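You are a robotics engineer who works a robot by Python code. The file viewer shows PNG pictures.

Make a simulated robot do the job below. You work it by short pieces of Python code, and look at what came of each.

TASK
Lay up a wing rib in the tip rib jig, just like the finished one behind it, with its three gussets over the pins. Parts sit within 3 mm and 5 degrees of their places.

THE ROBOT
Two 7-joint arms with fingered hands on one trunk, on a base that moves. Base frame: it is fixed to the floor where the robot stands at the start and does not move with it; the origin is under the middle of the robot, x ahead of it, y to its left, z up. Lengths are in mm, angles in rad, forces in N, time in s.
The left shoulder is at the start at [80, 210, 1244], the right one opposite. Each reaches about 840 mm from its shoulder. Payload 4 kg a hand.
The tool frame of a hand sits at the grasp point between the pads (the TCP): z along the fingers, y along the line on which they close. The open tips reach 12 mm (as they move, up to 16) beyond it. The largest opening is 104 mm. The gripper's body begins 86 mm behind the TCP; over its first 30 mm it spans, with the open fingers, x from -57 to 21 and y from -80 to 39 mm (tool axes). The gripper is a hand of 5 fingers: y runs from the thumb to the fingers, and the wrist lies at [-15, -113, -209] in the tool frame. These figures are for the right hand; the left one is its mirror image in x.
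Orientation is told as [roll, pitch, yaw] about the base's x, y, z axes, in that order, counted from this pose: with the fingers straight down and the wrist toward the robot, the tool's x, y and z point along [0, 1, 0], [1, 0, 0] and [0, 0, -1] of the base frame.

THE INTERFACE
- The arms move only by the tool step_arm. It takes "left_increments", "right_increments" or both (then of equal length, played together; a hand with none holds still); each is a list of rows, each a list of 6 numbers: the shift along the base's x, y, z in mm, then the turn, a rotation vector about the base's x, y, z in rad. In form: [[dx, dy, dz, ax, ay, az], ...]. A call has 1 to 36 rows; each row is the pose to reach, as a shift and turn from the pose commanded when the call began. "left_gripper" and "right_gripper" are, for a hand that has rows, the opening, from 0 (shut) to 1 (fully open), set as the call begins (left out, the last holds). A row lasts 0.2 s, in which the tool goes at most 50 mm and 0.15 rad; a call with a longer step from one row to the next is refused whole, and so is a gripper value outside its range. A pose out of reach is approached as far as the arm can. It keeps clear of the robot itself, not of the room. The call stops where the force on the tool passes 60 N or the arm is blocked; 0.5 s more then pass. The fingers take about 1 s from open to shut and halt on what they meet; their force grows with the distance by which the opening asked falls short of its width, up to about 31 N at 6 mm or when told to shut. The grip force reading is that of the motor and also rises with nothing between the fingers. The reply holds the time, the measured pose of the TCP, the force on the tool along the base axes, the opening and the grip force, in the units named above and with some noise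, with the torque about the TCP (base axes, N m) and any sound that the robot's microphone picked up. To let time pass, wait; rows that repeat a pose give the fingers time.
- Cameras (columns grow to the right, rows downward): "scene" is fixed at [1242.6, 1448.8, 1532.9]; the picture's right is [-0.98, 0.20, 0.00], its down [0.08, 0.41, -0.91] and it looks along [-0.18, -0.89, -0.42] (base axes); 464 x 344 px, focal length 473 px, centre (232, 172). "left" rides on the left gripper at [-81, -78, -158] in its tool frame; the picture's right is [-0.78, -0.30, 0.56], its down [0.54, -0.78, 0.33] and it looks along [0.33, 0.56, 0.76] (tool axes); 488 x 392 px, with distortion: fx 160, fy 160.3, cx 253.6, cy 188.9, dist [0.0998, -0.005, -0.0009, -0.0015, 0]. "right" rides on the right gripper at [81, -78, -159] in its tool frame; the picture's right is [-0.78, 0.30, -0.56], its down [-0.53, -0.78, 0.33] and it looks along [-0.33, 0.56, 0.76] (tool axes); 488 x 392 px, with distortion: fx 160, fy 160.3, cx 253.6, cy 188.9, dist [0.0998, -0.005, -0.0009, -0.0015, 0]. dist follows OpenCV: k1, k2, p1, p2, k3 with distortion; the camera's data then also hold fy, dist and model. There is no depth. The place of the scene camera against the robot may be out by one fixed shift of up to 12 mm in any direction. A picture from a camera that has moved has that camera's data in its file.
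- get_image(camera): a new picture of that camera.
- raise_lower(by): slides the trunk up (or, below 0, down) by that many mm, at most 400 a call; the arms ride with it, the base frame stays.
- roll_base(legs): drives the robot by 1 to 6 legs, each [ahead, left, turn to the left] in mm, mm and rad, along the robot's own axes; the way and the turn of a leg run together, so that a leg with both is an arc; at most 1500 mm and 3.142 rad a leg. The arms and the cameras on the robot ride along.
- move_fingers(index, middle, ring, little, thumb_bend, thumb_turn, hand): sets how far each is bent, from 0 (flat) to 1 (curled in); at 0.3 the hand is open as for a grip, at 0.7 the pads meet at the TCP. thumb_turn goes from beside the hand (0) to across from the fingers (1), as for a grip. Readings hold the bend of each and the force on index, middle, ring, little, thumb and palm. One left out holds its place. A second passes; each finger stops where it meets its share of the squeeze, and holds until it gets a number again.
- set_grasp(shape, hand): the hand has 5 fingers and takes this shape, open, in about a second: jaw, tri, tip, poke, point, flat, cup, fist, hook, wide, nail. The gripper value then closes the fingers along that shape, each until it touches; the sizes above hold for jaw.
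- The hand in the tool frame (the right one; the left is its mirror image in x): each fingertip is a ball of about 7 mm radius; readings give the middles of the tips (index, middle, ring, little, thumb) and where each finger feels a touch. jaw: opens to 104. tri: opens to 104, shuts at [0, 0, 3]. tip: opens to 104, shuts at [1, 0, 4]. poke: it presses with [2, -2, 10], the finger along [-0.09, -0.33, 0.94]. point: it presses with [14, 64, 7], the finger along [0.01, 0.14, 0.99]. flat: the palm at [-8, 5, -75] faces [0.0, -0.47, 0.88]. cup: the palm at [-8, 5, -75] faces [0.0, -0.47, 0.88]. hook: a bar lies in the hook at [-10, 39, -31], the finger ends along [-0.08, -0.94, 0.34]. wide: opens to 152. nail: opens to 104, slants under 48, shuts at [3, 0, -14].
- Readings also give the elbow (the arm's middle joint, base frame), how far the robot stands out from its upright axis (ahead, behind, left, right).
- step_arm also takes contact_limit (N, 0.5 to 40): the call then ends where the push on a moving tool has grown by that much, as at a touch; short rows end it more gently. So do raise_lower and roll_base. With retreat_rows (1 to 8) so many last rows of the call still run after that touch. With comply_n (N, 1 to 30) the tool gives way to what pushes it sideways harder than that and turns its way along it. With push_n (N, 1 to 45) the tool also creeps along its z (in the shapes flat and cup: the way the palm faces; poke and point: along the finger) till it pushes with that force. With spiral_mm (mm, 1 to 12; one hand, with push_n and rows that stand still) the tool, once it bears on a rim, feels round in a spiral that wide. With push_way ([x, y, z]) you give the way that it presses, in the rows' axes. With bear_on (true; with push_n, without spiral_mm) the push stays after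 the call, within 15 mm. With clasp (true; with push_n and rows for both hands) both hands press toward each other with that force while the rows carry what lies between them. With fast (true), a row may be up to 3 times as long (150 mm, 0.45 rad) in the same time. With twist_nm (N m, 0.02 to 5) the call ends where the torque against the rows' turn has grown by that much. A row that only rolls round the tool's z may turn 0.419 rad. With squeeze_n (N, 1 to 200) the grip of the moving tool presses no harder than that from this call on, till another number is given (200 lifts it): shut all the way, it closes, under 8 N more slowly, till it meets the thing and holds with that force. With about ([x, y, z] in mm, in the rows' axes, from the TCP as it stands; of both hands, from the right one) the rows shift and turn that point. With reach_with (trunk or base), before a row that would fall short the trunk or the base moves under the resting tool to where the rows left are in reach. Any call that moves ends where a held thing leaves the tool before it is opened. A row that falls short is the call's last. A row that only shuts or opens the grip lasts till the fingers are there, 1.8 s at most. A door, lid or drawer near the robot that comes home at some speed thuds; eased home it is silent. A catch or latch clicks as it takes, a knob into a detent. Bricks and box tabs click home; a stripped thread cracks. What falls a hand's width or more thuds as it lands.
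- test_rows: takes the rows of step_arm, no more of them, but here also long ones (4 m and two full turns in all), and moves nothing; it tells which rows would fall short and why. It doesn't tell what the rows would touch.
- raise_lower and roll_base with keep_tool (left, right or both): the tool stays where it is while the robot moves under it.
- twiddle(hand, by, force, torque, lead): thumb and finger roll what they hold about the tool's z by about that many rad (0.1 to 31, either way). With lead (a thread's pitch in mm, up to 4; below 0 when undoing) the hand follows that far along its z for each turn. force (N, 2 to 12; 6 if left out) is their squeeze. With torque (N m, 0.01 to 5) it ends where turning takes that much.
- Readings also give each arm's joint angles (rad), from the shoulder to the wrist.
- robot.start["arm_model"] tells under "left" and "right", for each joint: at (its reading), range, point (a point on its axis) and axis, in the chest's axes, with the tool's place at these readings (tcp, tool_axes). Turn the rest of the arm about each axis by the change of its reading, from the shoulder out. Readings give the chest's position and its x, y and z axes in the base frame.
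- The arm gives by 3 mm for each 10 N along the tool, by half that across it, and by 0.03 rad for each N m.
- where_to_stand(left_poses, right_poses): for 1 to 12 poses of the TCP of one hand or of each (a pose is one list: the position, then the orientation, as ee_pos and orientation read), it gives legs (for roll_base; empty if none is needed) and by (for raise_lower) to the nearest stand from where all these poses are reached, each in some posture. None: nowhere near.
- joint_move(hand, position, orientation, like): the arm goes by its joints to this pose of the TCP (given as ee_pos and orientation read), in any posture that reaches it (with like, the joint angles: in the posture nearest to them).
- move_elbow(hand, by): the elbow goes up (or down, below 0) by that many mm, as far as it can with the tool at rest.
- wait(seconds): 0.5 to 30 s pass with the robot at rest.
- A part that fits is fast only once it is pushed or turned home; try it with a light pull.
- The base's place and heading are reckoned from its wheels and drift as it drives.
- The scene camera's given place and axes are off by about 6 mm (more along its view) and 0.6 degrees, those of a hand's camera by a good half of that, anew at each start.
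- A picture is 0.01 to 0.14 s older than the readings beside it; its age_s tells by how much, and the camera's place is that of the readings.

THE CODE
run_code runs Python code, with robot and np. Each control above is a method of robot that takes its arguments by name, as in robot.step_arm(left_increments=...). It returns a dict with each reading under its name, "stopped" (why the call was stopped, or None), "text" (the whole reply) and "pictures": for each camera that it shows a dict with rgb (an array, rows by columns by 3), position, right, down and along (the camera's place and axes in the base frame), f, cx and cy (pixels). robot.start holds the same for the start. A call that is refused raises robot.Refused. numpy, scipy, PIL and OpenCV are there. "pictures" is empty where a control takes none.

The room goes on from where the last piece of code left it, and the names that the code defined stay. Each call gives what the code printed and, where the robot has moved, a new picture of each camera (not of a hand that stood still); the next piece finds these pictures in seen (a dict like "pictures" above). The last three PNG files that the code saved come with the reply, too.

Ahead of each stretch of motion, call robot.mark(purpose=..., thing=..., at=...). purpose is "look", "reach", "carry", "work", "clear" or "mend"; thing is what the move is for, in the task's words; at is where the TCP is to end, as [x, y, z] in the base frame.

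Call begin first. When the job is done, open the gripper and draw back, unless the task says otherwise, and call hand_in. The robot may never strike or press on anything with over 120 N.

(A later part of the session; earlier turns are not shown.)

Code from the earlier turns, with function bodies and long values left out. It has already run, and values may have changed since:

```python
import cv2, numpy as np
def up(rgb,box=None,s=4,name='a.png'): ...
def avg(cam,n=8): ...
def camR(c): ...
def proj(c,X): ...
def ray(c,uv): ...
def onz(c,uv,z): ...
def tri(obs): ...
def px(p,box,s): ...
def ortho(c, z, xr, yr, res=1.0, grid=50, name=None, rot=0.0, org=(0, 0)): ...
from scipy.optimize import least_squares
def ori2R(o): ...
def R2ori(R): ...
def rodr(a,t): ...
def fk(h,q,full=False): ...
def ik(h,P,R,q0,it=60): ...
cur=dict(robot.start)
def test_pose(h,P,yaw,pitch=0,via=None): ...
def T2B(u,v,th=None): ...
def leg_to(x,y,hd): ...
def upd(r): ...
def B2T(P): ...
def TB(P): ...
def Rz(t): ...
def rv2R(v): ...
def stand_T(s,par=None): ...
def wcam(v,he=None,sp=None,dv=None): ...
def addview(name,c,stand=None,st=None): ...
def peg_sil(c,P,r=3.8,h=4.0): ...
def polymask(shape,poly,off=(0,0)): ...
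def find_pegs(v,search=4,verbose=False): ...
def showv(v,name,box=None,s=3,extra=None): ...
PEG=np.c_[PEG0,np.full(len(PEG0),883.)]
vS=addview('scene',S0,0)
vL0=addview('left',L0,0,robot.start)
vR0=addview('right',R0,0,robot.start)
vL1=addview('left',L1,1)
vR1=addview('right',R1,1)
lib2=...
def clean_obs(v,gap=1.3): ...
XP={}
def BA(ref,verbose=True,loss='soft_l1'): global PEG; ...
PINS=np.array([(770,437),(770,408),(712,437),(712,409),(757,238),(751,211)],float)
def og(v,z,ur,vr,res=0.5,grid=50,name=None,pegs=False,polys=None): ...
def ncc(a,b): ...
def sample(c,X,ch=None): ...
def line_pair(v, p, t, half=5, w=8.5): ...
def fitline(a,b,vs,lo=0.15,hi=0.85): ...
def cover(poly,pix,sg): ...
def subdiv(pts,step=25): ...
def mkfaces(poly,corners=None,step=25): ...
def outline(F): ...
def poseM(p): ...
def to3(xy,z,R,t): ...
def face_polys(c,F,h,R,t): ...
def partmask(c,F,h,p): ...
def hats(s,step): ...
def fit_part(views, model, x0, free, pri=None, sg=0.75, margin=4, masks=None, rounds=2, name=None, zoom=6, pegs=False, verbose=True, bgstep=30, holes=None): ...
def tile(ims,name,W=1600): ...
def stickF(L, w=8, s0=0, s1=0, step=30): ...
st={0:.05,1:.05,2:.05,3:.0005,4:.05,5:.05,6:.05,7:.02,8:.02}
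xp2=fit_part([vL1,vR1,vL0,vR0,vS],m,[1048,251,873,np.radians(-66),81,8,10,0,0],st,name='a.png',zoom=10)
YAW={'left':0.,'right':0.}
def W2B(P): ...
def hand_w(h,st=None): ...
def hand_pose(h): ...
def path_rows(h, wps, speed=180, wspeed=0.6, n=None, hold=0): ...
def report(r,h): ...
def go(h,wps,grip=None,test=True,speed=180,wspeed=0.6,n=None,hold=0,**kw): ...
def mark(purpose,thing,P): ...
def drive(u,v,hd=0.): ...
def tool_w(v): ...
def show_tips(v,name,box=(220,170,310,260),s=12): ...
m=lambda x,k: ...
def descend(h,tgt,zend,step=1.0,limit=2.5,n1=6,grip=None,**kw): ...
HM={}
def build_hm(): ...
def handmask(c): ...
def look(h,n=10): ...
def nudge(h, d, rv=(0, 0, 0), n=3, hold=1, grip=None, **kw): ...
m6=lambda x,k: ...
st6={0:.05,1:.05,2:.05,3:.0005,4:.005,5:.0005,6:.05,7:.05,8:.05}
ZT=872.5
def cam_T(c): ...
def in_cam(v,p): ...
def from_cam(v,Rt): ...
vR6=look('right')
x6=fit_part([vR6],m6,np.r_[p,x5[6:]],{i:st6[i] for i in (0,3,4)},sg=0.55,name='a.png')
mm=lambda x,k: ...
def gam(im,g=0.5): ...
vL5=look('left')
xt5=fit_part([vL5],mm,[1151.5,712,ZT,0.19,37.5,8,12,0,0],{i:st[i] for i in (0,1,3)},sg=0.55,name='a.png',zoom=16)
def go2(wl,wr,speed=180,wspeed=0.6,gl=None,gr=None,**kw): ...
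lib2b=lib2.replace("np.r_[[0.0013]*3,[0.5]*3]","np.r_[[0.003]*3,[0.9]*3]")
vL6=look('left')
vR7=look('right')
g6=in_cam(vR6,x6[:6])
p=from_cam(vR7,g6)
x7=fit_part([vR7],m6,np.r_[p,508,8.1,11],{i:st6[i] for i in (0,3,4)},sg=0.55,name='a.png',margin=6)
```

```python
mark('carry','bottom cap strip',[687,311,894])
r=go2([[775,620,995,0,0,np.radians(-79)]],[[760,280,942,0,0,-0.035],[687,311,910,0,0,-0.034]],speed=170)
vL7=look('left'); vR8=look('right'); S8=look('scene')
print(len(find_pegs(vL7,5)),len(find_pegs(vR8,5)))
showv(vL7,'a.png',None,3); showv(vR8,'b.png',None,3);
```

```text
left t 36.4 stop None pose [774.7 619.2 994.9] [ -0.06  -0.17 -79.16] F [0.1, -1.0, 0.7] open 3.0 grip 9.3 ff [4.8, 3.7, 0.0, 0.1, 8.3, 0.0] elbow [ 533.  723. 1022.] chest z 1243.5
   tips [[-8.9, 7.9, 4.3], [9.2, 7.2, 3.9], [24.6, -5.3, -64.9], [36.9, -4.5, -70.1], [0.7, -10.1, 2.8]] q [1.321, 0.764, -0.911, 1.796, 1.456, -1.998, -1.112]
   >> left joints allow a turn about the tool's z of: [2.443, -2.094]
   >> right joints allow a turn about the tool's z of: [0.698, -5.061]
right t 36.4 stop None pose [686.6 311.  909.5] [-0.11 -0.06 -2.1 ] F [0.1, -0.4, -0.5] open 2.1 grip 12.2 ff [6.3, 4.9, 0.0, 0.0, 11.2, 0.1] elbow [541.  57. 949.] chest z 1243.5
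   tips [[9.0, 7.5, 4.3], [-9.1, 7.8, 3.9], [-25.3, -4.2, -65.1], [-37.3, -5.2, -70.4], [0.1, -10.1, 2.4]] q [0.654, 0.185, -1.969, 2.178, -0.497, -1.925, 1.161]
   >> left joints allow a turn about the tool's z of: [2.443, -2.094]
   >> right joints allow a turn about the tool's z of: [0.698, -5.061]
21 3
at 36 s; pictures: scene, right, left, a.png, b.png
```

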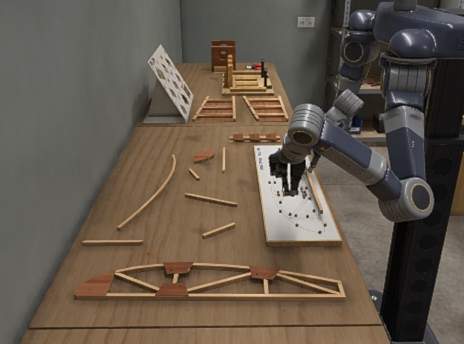

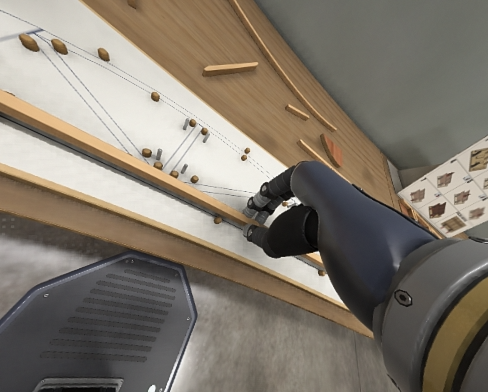

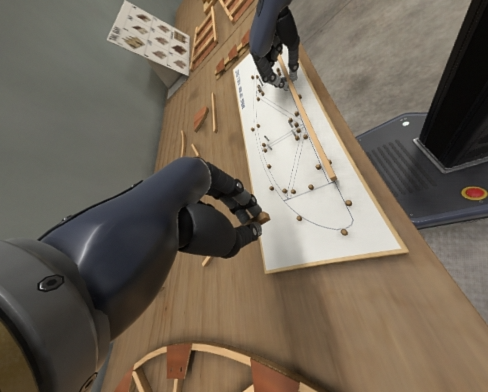

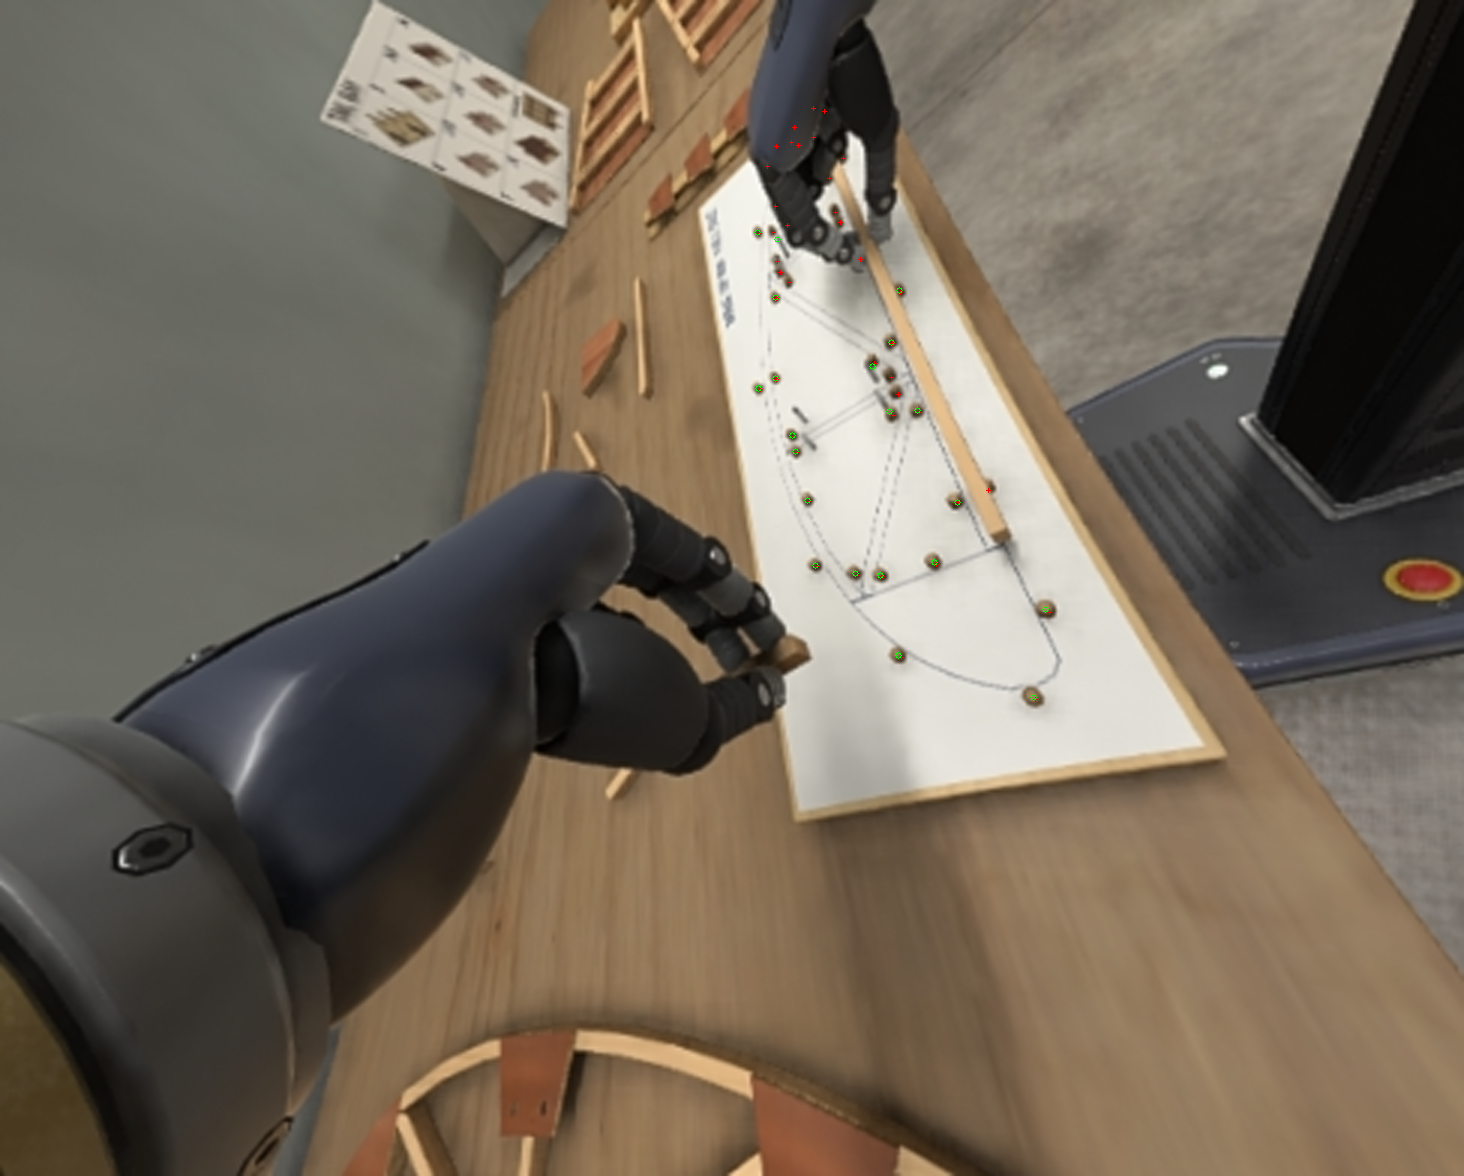

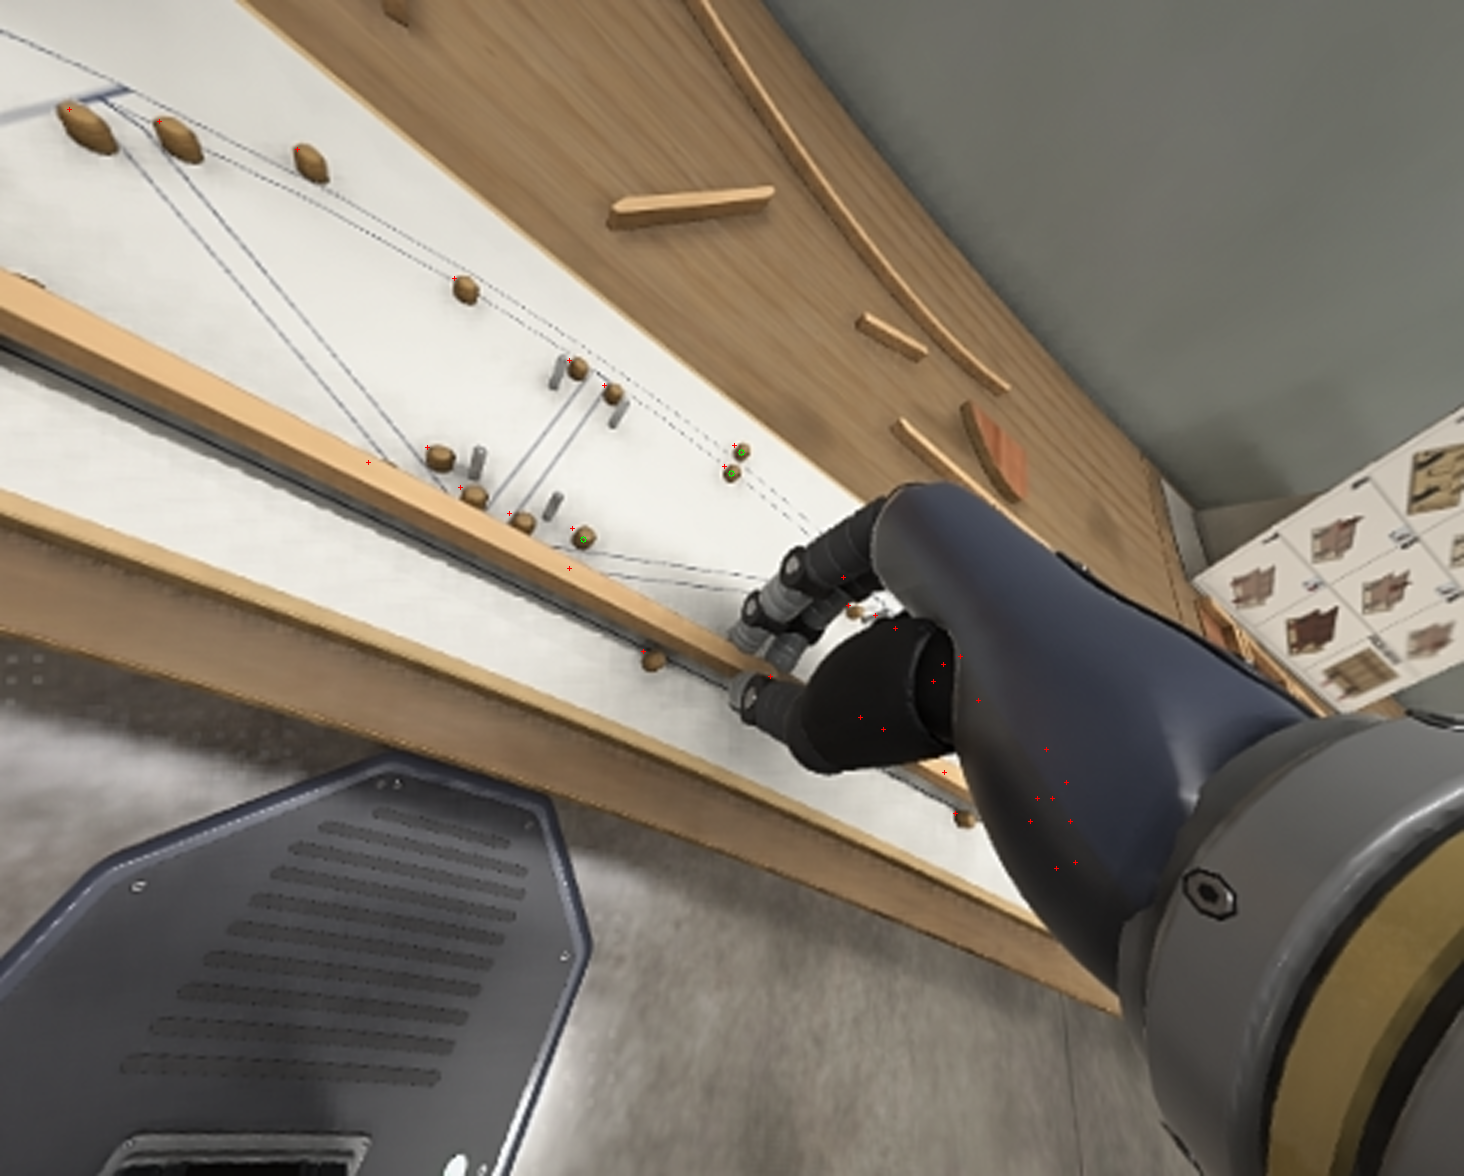

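```python
lib6=r'''
PR=[3.5,4.0,1.5,8.0]   # peg: radius, cylinder height, tip radius, full height
PZ=2.9                 # PEG z above the board
def peg_sil(c,P,r=None,h=None,pr=None):
    pr=PR if pr is None else pr
    a=np.linspace(0,2*np.pi,24,endpoint=False); zb=P[2]-PZ
    X=np.vstack([np.c_[P[0]+rr*np.cos(a),P[1]+rr*np.sin(a),np.full(24,zb+z)] for rr,z in((pr[0],0),(pr[0],pr[1]),(pr[2],pr[3]))])
    return cv2.convexHull(proj(c,X).astype(np.float32))[:,0].astype(float)
def pin_sil(c,P): return peg_sil(c,[P[0],P[1],PEG[0,2]],pr=[1.6,PINH-2,0.8,PINH])
PINH=22.
def whiteness(c):
    im=c['f32']; return (im[...,2]-0.47*im[...,0])/0.53
def peg_px(v,i,shift,occ,margin=3):
    c=v['_c']; sil=peg_sil(c,PEG[i])+shift
    if np.abs(sil).max()>600: return None
    lo=np.floor(sil.min(0)-margin-1).astype(int); hi=np.ceil(sil.max(0)+margin+2).astype(int); H,W=c['rgb'].shape[:2]
    if (lo<0).any() or hi[0]>W or hi[1]>H: return None
    m=polymask((hi[1]-lo[1],hi[0]-lo[0]),sil,lo); k=cv2.getStructuringElement(cv2.MORPH_ELLIPSE,(2*margin+1,)*2)
    ring=(cv2.dilate(m,np.ones((3,3),np.uint8))>0)&~(cv2.erode(m,np.ones((3,3),np.uint8))>0)
    m=cv2.dilate(m,k)>0; free=~occ[lo[1]:hi[1],lo[0]:hi[0]]
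    frac=(ring&free).sum()/max(ring.sum(),1); yy,xx=np.nonzero(m&free)
    return sil,np.c_[xx+lo[0],yy+lo[1]].astype(float),frac
def peg_res(sil,pix,val,sg):
    cv=cover(sil,pix,sg); d=(pix-sil.mean(0))/10
    A=np.c_[1-cv,(1-cv)*d[:,0],(1-cv)*d[:,1],cv]; co=np.linalg.solve(A.T@A+np.diag([0,.5,.5,0])+1e-6*np.eye(4),A.T@val)
    return A@co-val,co
PLACED={}   # name -> (F,h,pose)
def occluders(v,shift,extra=()):
    c=v['_c']; H,W=c['rgb'].shape[:2]; m=np.zeros((H,W),np.uint8)
    for F,h,p in list(PLACED.values())+list(extra):
        for q in face_polys(c,F,h,*poseM(p)):
            if q is not None: m|=polymask((H,W),np.clip(q+shift,-3000,3000))
    for P in PINS:
        q=pin_sil(c,P)+shift
        if np.abs(q).max()<900: m|=polymask((H,W),q)
    im=cv2.GaussianBlur(c['f32'],(0,0),0.7); hm=((im[...,0]-im[...,2])<0.16*im[...,0]+4)&(im.mean(2)<125)
    hm=cv2.morphologyEx(hm.astype(np.uint8),cv2.MORPH_OPEN,np.ones((4,4),np.uint8))
    m=cv2.dilate(m|hm,np.ones((3,3),np.uint8))>0
    if 'hand' in c: m|=HM[c['hand']]
    pm=[]
    for P in PEG:
        q=peg_sil(c,P)+shift; ok=(camR(c)@(P-c['position']))[2]>30 and np.abs(q).max()<900
        pm.append(cv2.dilate(polymask((H,W),q),np.ones((3,3),np.uint8)) if ok else np.zeros((H,W),np.uint8))
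    return m,pm
def coarse_shift(v,search=9):
    c=v['_c']; a=whiteness(c); wood=cv2.GaussianBlur(np.clip(1-a/np.maximum(cv2.dilate(a,np.ones((15,15))),100),0,1),(0,0),1)
    sc=wood-cv2.GaussianBlur(wood,(0,0),5); uv=proj(c,PEG); ok=((PEG-c['position'])@c['along']>30)&(uv[:,0]>12)&(uv[:,0]<a.shape[1]-12)&(uv[:,1]>12)&(uv[:,1]<a.shape[0]-12)
    uv=uv[ok]
    if 'hand' in c: uv=uv[~HM[c['hand']][uv[:,1].astype(int),uv[:,0].astype(int)]]
    best=(-9,0)
    for dx in range(-search,search+1):
        for dy in range(-search,search+1):
            q=np.round(uv+[dx,dy]).astype(int); s=sc[q[:,1],q[:,0]].sum()
            if s>best[0]: best=(s,np.array([dx,dy],float))
    return best[1]
def find_pegs(v,search=0,extra=(),minfrac=0.6,sg=0.6):
    v['_c']=c=wcam(v); shift=coarse_shift(v,search) if search else np.zeros(2)
    occ,pm=occluders(v,shift,extra); tot=np.sum(pm,0); a=whiteness(c); out={}; v['pd']={}
    for i,P in enumerate(PEG):
        if (camR(c)@(P-c['position']))[2]<30: continue
        s=shift.copy(); ok=False
        for rep in range(2):
            g=peg_px(v,i,s,occ|((tot-pm[i])>0))
            if g is None or g[2]<minfrac or len(g[1])<15: ok=False; break
            sil,pix,_=g; val=a[pix[:,1].astype(int),pix[:,0].astype(int)]
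            o=least_squares(lambda d:peg_res(sil+d,pix,val,sg)[0],[0.,0.],loss='soft_l1',f_scale=12,max_nfev=12,diff_step=None,x_scale=1)
            e,co=peg_res(sil+o.x,pix,val,sg); s=s+o.x
            ok=co[0]>110 and co[3]<0.35*co[0] and np.sqrt((e**2).mean())<0.14*co[0] and np.linalg.norm(s-shift)<(4 if search else 2)
            if not ok: break
        if ok: out[i]=proj(c,P)+s; v['pd'][i]=(s,pix,val)
    v['obs']=out; return out
def locate(v,extra=(),search=8,verbose=True,pri=(0.004,1.5)):
    # refine this view's pose on the pegs, the rest held fixed
    for s in (search,0):
        find_pegs(v,s,extra); ids=list(v['obs'])
        if len(ids)<3: print('few pegs',ids); return
        U=np.array([v['obs'][i] for i in ids])
        f=lambda d:np.r_[(proj(wcam(v,dv=d),PEG[ids])-U).ravel()/0.15,d[:3]/pri[0],d[3:]/pri[1]]
        o=least_squares(f,v['dv'],loss='soft_l1',f_scale=2,x_scale=[.003]*3+[1]*3); v['dv']=o.x
    e=o.fun[:-6]*0.15
    if verbose: print('locate',v['name'],ids,'rms %.2f'%np.sqrt((e**2).mean()),np.round(o.x[:3]*1e3,1),np.round(o.x[3:],1))
'''
exec(lib6); ZB=PEG[0,2]-PZ
# peg shape from the close views
p=from_cam(vR8,in_cam(vR7,x7[:6])); print(p)
ex=[(stickF(508,9),13,p)]
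for v in (vL6,vL7,vR8): print(len(find_pegs(v,8,ex if v is not vL6 else ())),end=' ')
items=[(v,i) for v in (vL6,vL7,vR8) for i in v['pd'] if len(v['pd'][i][1])>110]; print(len(items))
def f(x):
    out=[]
    for k,(v,i) in enumerate(items):
        s,pix,val=v['pd'][i]; sil=peg_sil(v['_c'],PEG[i],pr=x[:4])+s+x[5+2*k:7+2*k]; out.append(peg_res(sil,pix,val,x[4])[0])
    return np.concatenate(out)
o=least_squares(f,np.r_[PR,0.6,np.zeros(2*len(items))]+1e-2,diff_step=2e-2,max_nfev=25,loss='soft_l1',f_scale=12); print(o.x[:5],np.sqrt((o.fun**2).mean()))
ims=[]
for k,(v,i) in enumerate(items[:24]):
    s,pix,val=v['pd'][i]; sil=peg_sil(v['_c'],PEG[i],pr=o.x[:4])+s+o.x[5+2*k:7+2*k]; lo=np.maximum(sil.mean(0).astype(int)-13,0)
    im=cv2.resize(v['_c']['rgb'][lo[1]:lo[1]+26,lo[0]:lo[0]+26],None,fx=10,fy=10,interpolation=cv2.INTER_CUBIC).copy()
    cv2.polylines(im,[np.round(((sil-lo+.5)*10-.5)).astype(np.int32)],True,(0,255,0),1); ims.append(im)
tile(ims,'a.png')
```

```text
[683.6637 309.9764 909.1604   1.5714   0.055    0.0061]
25 20 4 11
[ 3.9985  5.1762  0.     10.4229  0.6805] 11.81323771323295
at 36 s; pictures: a.png
```

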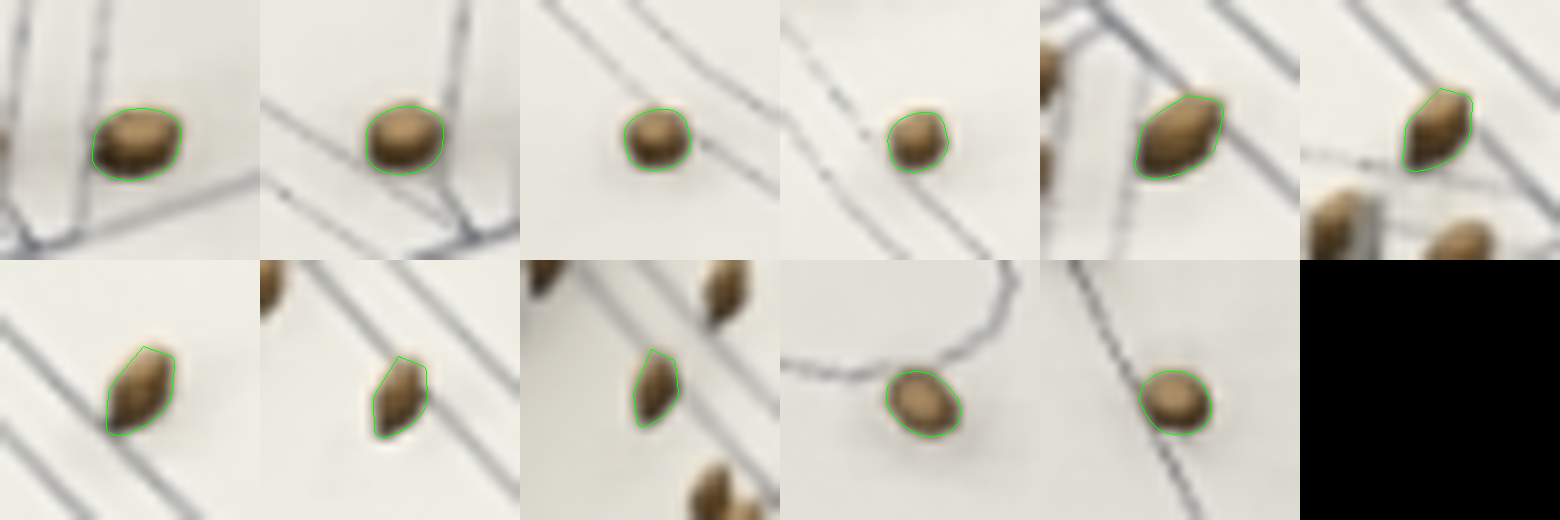

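```python
lib7=r'''
def peg_sil(c,P,r=None,h=None,pr=None):
    pr=PR if pr is None else pr      # radius, dome height, flat top radius, full height
    a=np.linspace(0,2*np.pi,24,endpoint=False); zb=P[2]-PZ
    rings=[(pr[0],0)]+[(abs(pr[2])+(pr[0]-abs(pr[2]))*np.cos(t),pr[3]-pr[1]+pr[1]*np.sin(t)) for t in np.linspace(0,np.pi/2,5)]
    X=np.vstack([np.c_[P[0]+rr*np.cos(a),P[1]+rr*np.sin(a),np.full(24,zb+z)] for rr,z in rings])
    return cv2.convexHull(proj(c,X).astype(np.float32))[:,0].astype(float)
def pin_sil(c,P): return peg_sil(c,[P[0],P[1],PEG[0,2]],pr=[1.7,1.7,0,PINH])
'''
exec(lib7); PR=[3.9,3.9,0,8]
vR8['obs']={i:px(p,(0,0),3) for i,p in {4:(87,128),5:(178,140),6:(311,163),9:(466,290),14:(577,369),15:(613,393),18:(741,452),19:(731,473),11:(440,458),16:(584,537),20:(653,661),33:(964,819)}.items()}
BA(1,False); ZB=PEG[0,2]-PZ
p=from_cam(vR8,in_cam(vR7,x7[:6])); ex=[(stickF(508,9),13,p)]
for v in (vL6,vL7,vR8): print(len(find_pegs(v,0,ex if v is not vL6 else ())),end=' ')
items=[(v,i) for v in (vL6,vL7,vR8) for i in v['pd'] if len(v['pd'][i][1])>110]; print(len(items))
def f(x):
    out=[]
    for k,(v,i) in enumerate(items):
        s,pix,val=v['pd'][i]; sil=peg_sil(v['_c'],PEG[i],pr=x[:4])+s+x[5+2*k:7+2*k]-1; out.append(peg_res(sil,pix,val,x[4])[0])
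    return np.concatenate(out)
o=least_squares(f,np.r_[3.9,3.5,0.5,8,0.6,np.ones(2*len(items))],diff_step=2e-2,max_nfev=25,loss='soft_l1',f_scale=12); print(o.x[:5],np.sqrt((o.fun**2).mean()))
ims=[]
for k,(v,i) in enumerate(items[:24]):
    s,pix,val=v['pd'][i]; sil=peg_sil(v['_c'],PEG[i],pr=o.x[:4])+s+o.x[5+2*k:7+2*k]-1; lo=np.maximum(sil.mean(0).astype(int)-13,0)
    im=cv2.resize(v['_c']['rgb'][lo[1]:lo[1]+26,lo[0]:lo[0]+26],None,fx=10,fy=10,interpolation=cv2.INTER_CUBIC).copy()
    cv2.polylines(im,[np.round(((sil-lo+.5)*10-.5)).astype(np.int32)],True,(0,255,0),1); ims.append(im)
tile(ims,'a.png')
PR=list(o.x[:4])
for v in (vS,vL0,vR0,vL1,vR1,vL6,vL7,vR8): print(len(find_pegs(v,0,ex if v in(vL7,vR8) else (),sg=0.62)) if False else len(find_pegs(v,0,ex if (v is vL7 or v is vR8) else (),sg=0.62)),end=' ')
BA(1); ZB=PEG[0,2]-PZ
show_tips(vR8,'b.png')
```

```text
28 18 10 27
[4.0139 3.7371 0.0236 8.3132 0.6497] 13.03042745158354
19 25 22 22 23 28 18 10 peg z 886.0 +-2.4
left rot mrad [-0.1 -6.2 -0.4] t [ 2.8 -2.8  2.7] sd [2.5 2.1 2.8] [1.6 1.5 1.8]
right rot mrad [2.6 3.6 3.9] t [-0.  -5.3 -1.5] sd [3.  2.7 2.9] [1.7 1.7 1.9]
scene rot mrad [3.3 2.2 5.9] t [ 0.4  3.5 -3.4] sd [1.7 3.2 3.5] [4.8 3.4 5.6]
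stand 0 [ 0.7239 -0.3971  0.0035] [1.6711 2.3284 0.0028]
stand 1 [-0. -0. -0.] [0.01 0.01 0.  ]
stand 2 [ 0. -0. -0.] [15.   15.    0.02]
stand 3 [-0.5265  0.0206 -0.006 ] [1.6109 1.8187 0.0026]
0 scene 19 rms 0.05 max 0.16 [0. 0. 0.] [0. 0. 0.]
1 left 25 rms 0.06 max 0.15 [0.4 0.1 0.6] [-0.1  0.1  0.2]
2 right 22 rms 0.06 max 0.18 [-0.8  0.3 -1. ] [ 0.1 -0.1  0.2]
3 left 22 rms 0.06 max 0.19 [ 0.8 -0.8 -0.7] [-0.1 -0.  -0.2]
4 right 23 rms 0.06 max 0.12 [-0.7 -0.4  0.8] [-0.  -0.  -0.2]
14 left 28 rms 0.05 max 0.15 [-0.2 -0.5  0.7] [ 0.1 -0.6  0.2]
16 left 18 rms 0.05 max 0.10 [0.1 0.  0.6] [-0.5  0.2 -0.5]
17 right 10 rms 0.04 max 0.07 [ 1.1 -0.5 -1. ] [0.3 0.4 0.2]
at 36 s; pictures: a.png, b.png
```

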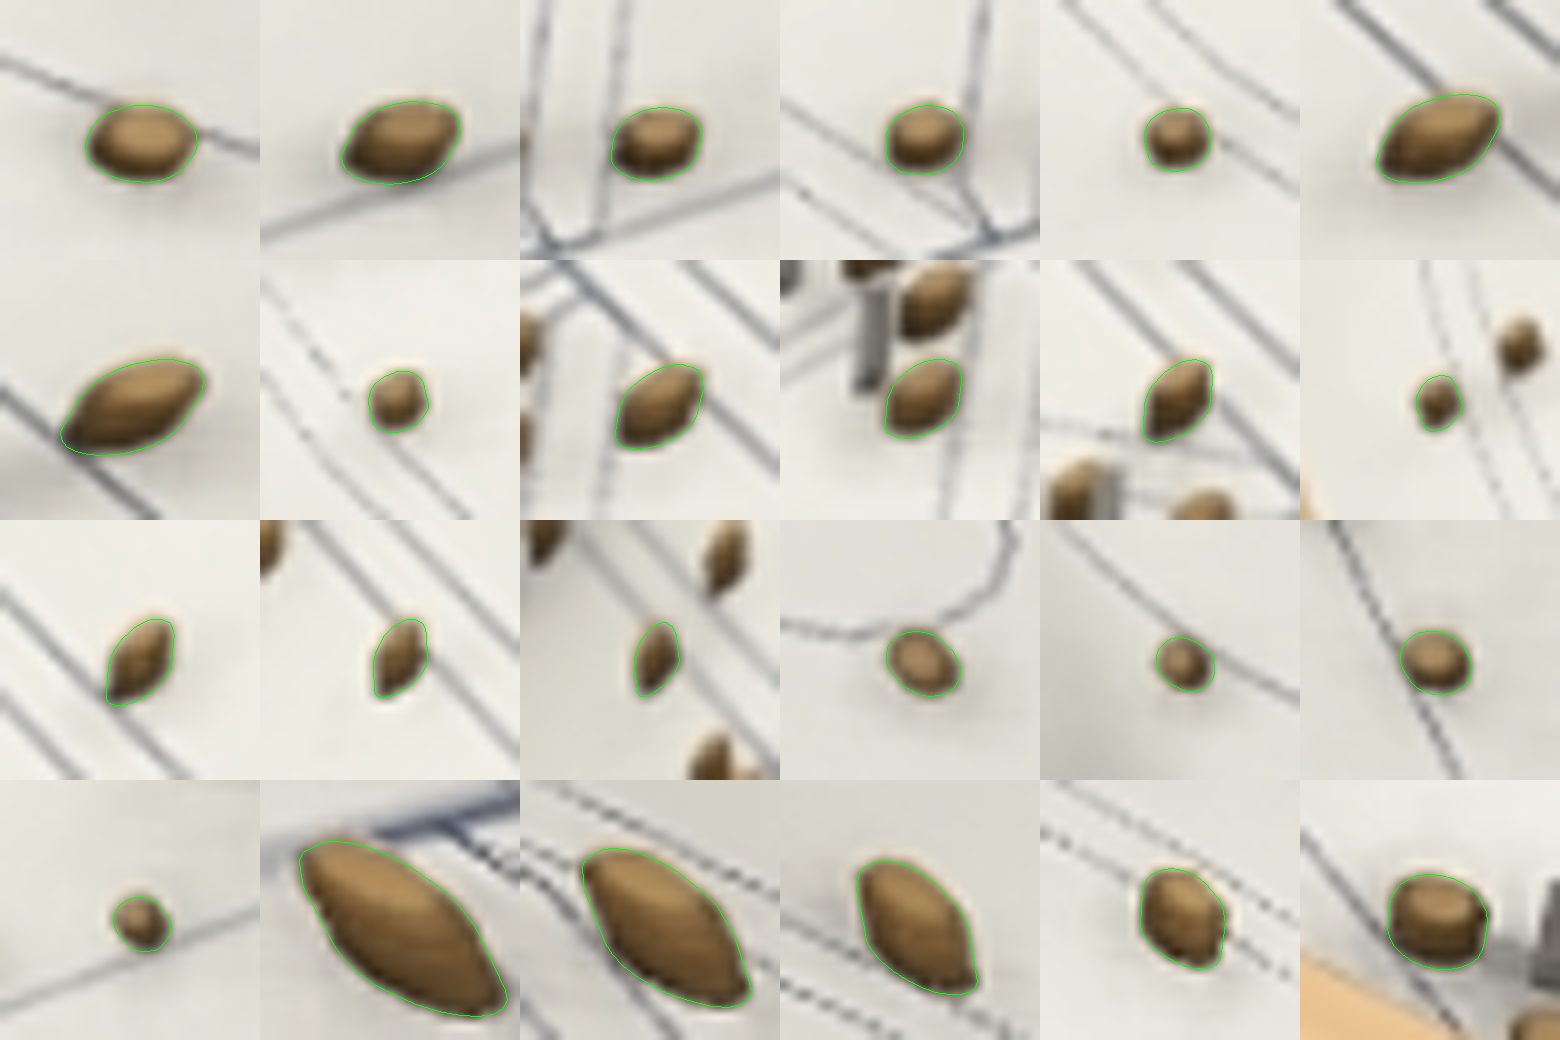

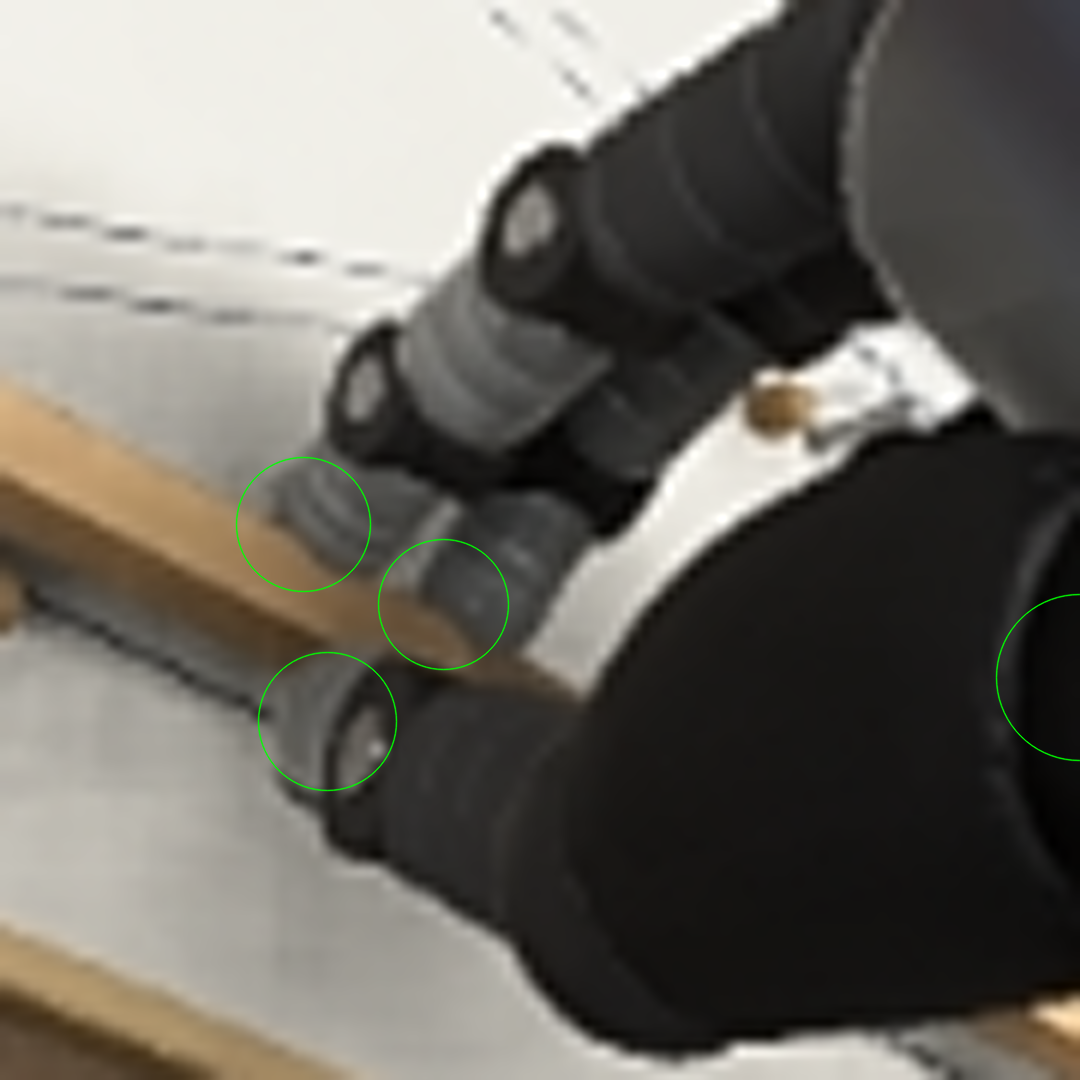

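```python
for z in np.arange(ZB-2,ZB+2.1,0.5):
    g=[og(v,z,(808,832),(50,240),0.5,0).astype(float).mean(2) for v in (vL0,vR0,vR1,vL6)]
    print(round(z-ZB,1),round(ncc(g[0],g[1]),3),round(ncc(g[0],g[2]),3),round(ncc(g[1],g[2]),3),round(ncc(g[3],g[2]),3))
print(np.round(PEG[:,:2],1).tolist())
og(vL6,ZB,(660,830),(240,660),0.27,name='a.png',pegs=True)
p=from_cam(vR8,in_cam(vR7,x7[:6])); print(p,hand_pose('right'))
x8=fit_part([vL7,vR8],m6,np.r_[p,508,8,12],{i:st6[i] for i in (0,1,2,3,4,5)},sg=0.62,name='b.png',pegs=True,margin=4)
```

```text
-2.0 0.847 0.843 0.807 0.652
-1.5 0.872 0.87 0.835 0.707
-1.0 0.895 0.892 0.859 0.757
-0.5 0.912 0.908 0.876 0.796
0.0 0.921 0.914 0.887 0.814
0.5 0.921 0.911 0.89 0.807
1.0 0.911 0.898 0.884 0.776
1.5 0.891 0.875 0.871 0.726
2.0 0.863 0.842 0.851 0.667
[[699.8, 640.2], [753.5, 604.2], [679.4, 603.6], [719.1, 559.2], [750.1, 554.6], [765.1, 546.6], [789.9, 529.9], [696.5, 528.4], [679.6, 528.3], [784.7, 477.8], [697.5, 454.6], [712.5, 446.6], [705.1, 431.3], [705.2, 414.6], [785.4, 431.6], [785.5, 414.8], [712.8, 393.9], [697.0, 387.1], [805.7, 347.5], [789.0, 348.0], [680.3, 347.3], [697.3, 287.0], [772.2, 257.8], [756.7, 250.9], [762.3, 230.5], [763.0, 213.6], [701.8, 229.9], [702.0, 213.3], [744.9, 178.5], [759.8, 170.6], [773.3, 155.5], [751.2, 137.7], [697.8, 166.3], [681.2, 156.4], [698.9, 91.7], [713.8, 83.8], [718.9, 68.4], [748.5, 69.8], [734.7, 51.6], [711.9, 51.4], [689.9, 51.4], [681.4, 70.9]]
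[684.0909 310.7899 909.3711   1.5704   0.0547   0.005 ] [687.8343 315.325  909.5     -0.002   -0.001   -0.0378]
fit [685.5918, 315.7387, 915.905, 1.5801, 0.0223, 0.0071, 508.0, 8.0, 12.0] sd [0.0699, 0.1273, 0.1795, 0.0004, 0.0029, 0.0009] rms [12.82  7.58]
at 36 s; pictures: a.png, b.png
```

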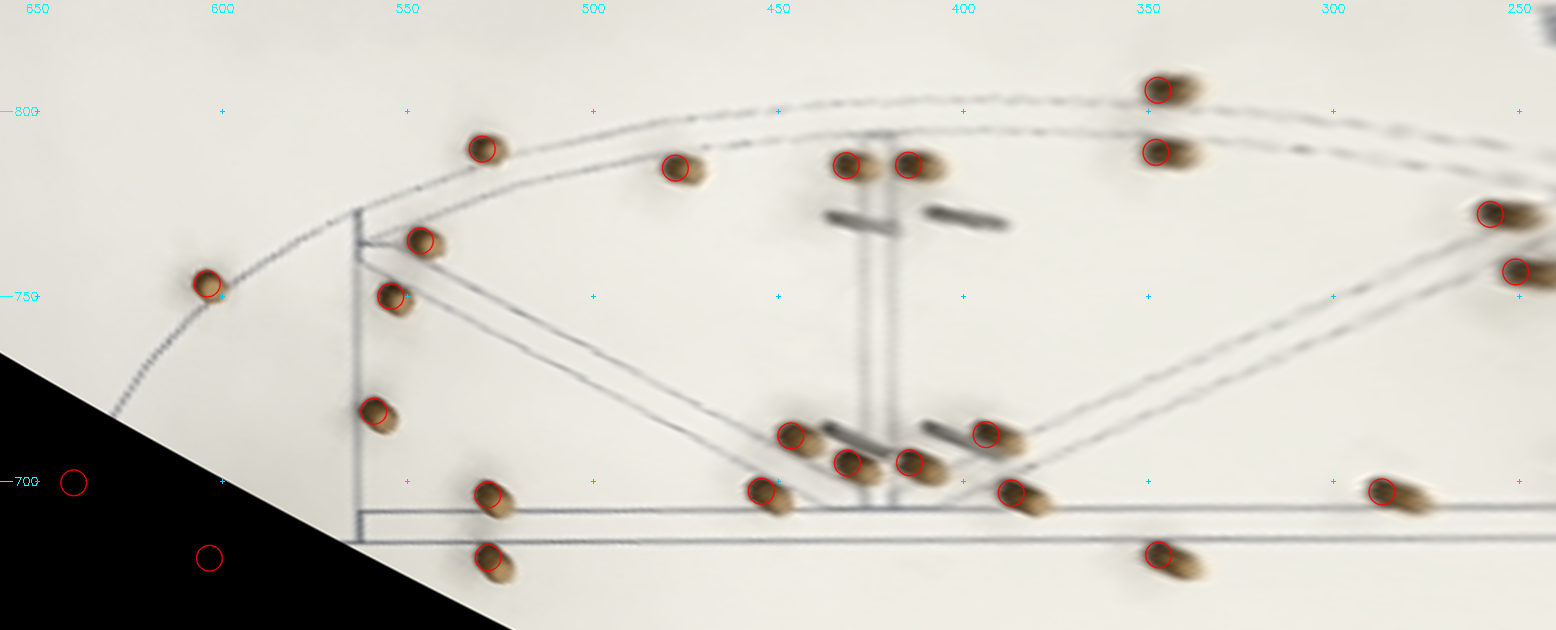

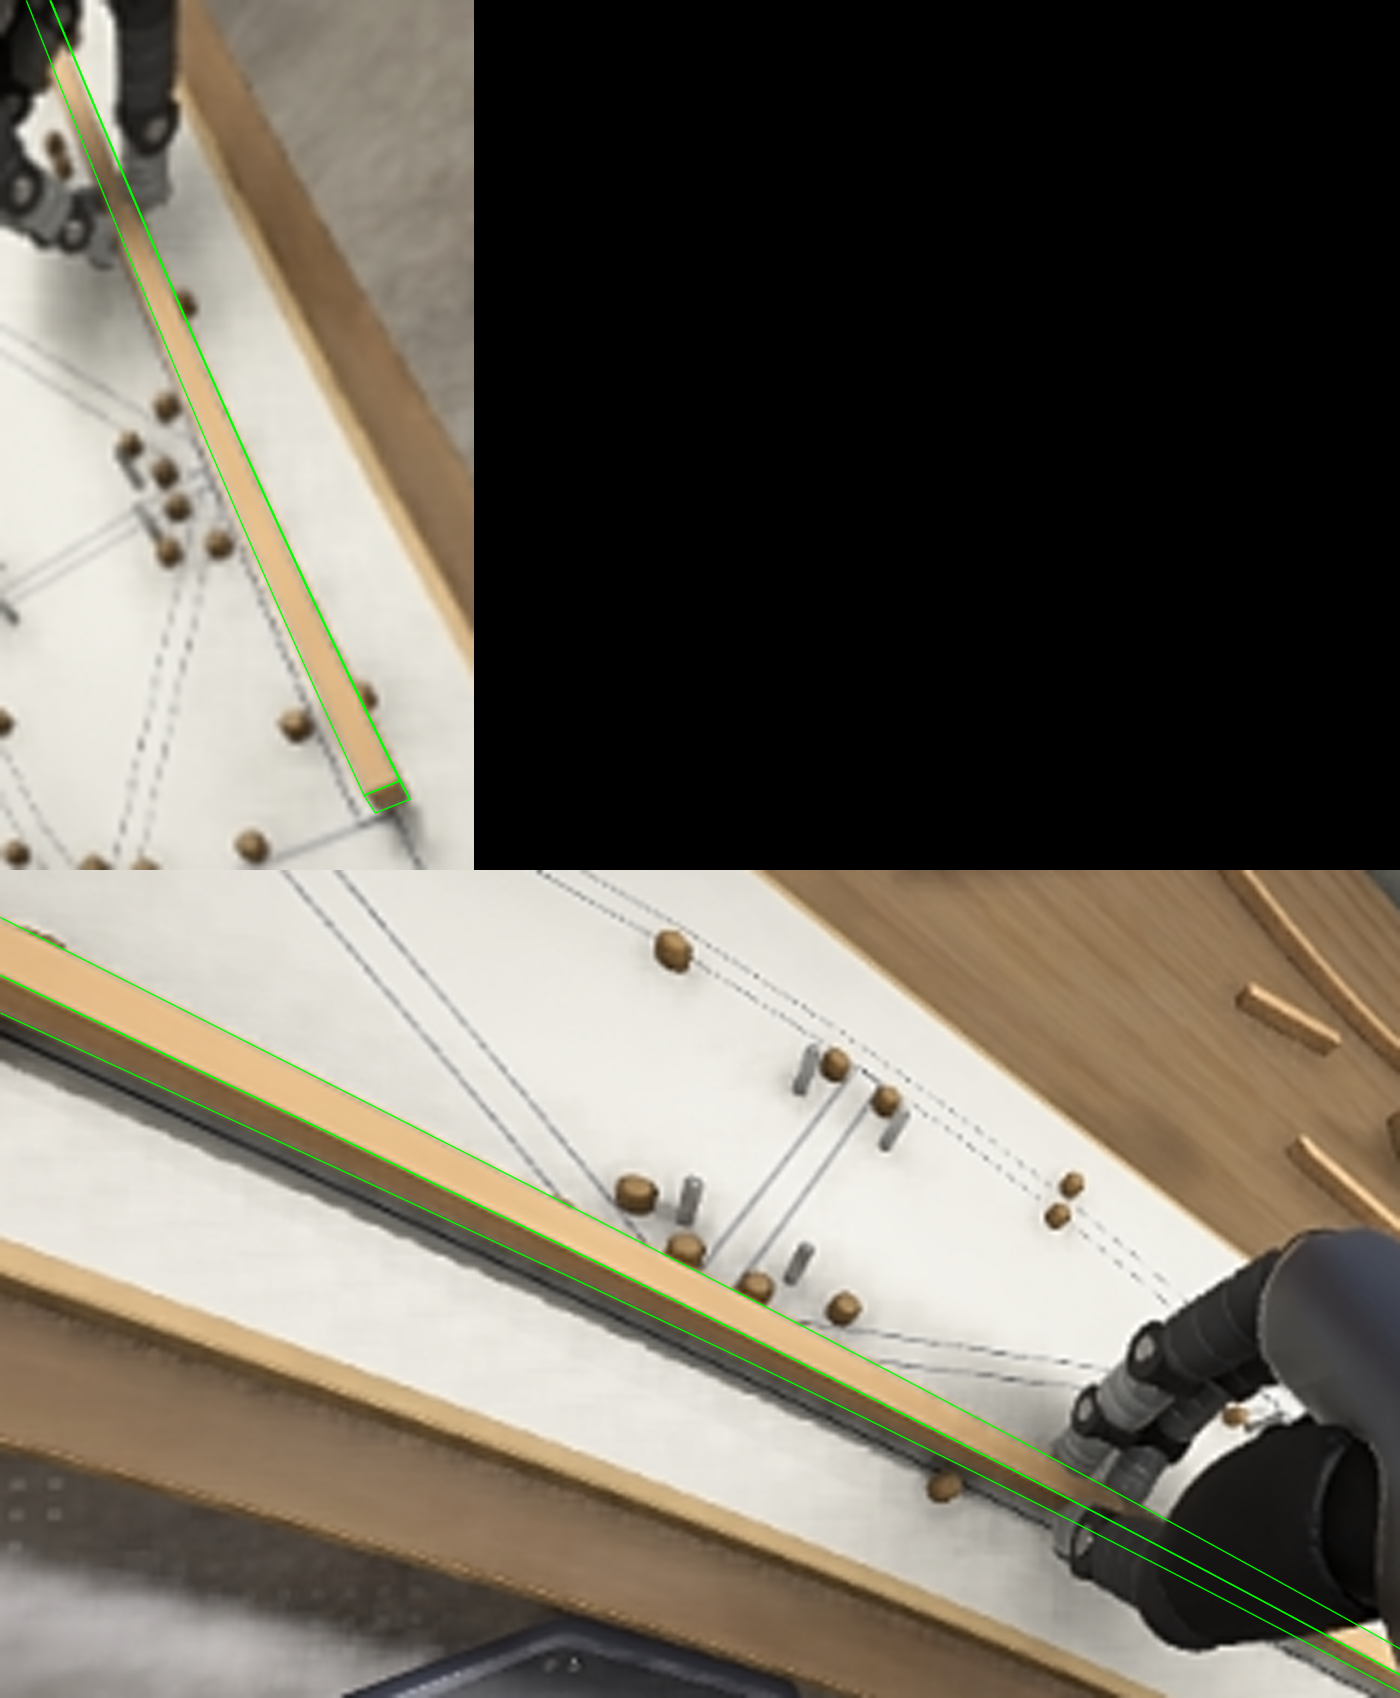

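```python
xp=fit_part([vL1,vR1,vL0,vR0,vR8,vL7],mm,[1049.5,253,877,xp2[3],81.4,8,12,0,0],{i:st[i] for i in (0,1,2,3,4,6)},sg=0.62)
ZT=xp[2]
r=nudge('right',[3.2,-6.2,-9],(0,0,-0.005),n=4,hold=1)
vL8=look('left'); vR9=look('right')
p=from_cam(vR9,in_cam(vR8,x8[:6])); ex=[(stickF(508,9),13,p)]
locate(vL8,ex,search=0); locate(vR9,ex,search=4)
p=from_cam(vR9,in_cam(vR8,x8[:6])); print(p)
x9=fit_part([vL8,vR9],m6,np.r_[p,508,8,12],{i:st6[i] for i in (0,1,2,3,4,5)},sg=0.62,name='b.png',pegs=True,margin=3)
```

```text
fit [1048.9172, 253.4573, 876.4977, -1.1396, 81.0147, 8.0, 12.4425, 0.0, 0.0] sd [0.1001, 0.0878, 0.0701, 0.0012, 0.1904, 0.1874] rms [4.1  6.41 4.13 5.32 6.33 3.63]
right t 37.7 stop None pose [692.6 308.3 901.4] [ 0.   -0.06 -2.17] F [-0.4, -0.2, -0.3] open 2.6 grip 12.3 ff [6.5, 4.9, 0.1, 0.0, 11.3, 0.0] elbow [558.  39. 956.] chest z 1243.5
   tips [[10.4, 6.3, 3.4], [-9.1, 7.8, 3.9], [-25.3, -4.2, -65.1], [-37.3, -5.2, -70.4], [0.1, -10.1, 2.4]] q [0.702, 0.262, -2.037, 2.176, -0.431, -1.909, 1.234]
   >> right joints allow a turn about the tool's z of: [0.698, -5.061]
locate left [0, 1, 2, 3, 4, 5, 6, 9, 11, 14, 18, 19, 22, 30] rms 0.05 [-0.1 -0.3  0.7] [-0.5  0.1 -0.5]
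locate right [5, 6, 9, 11, 14, 15, 16, 18, 19] rms 0.05 [-0.7  0.3 -1.5] [-1.2  0.2  0.5]
[688.8185 309.4871 907.8643   1.5799   0.0223   0.0072]
fit [689.8566, 310.3615, 905.77, 1.5904, -0.0281, -0.0042, 508.0, 8.0, 12.0] sd [0.0978, 0.1659, 0.2418, 0.0005, 0.0063, 0.0012] rms [11.11  7.48]
at 38 s; pictures: scene, right, b.png
```

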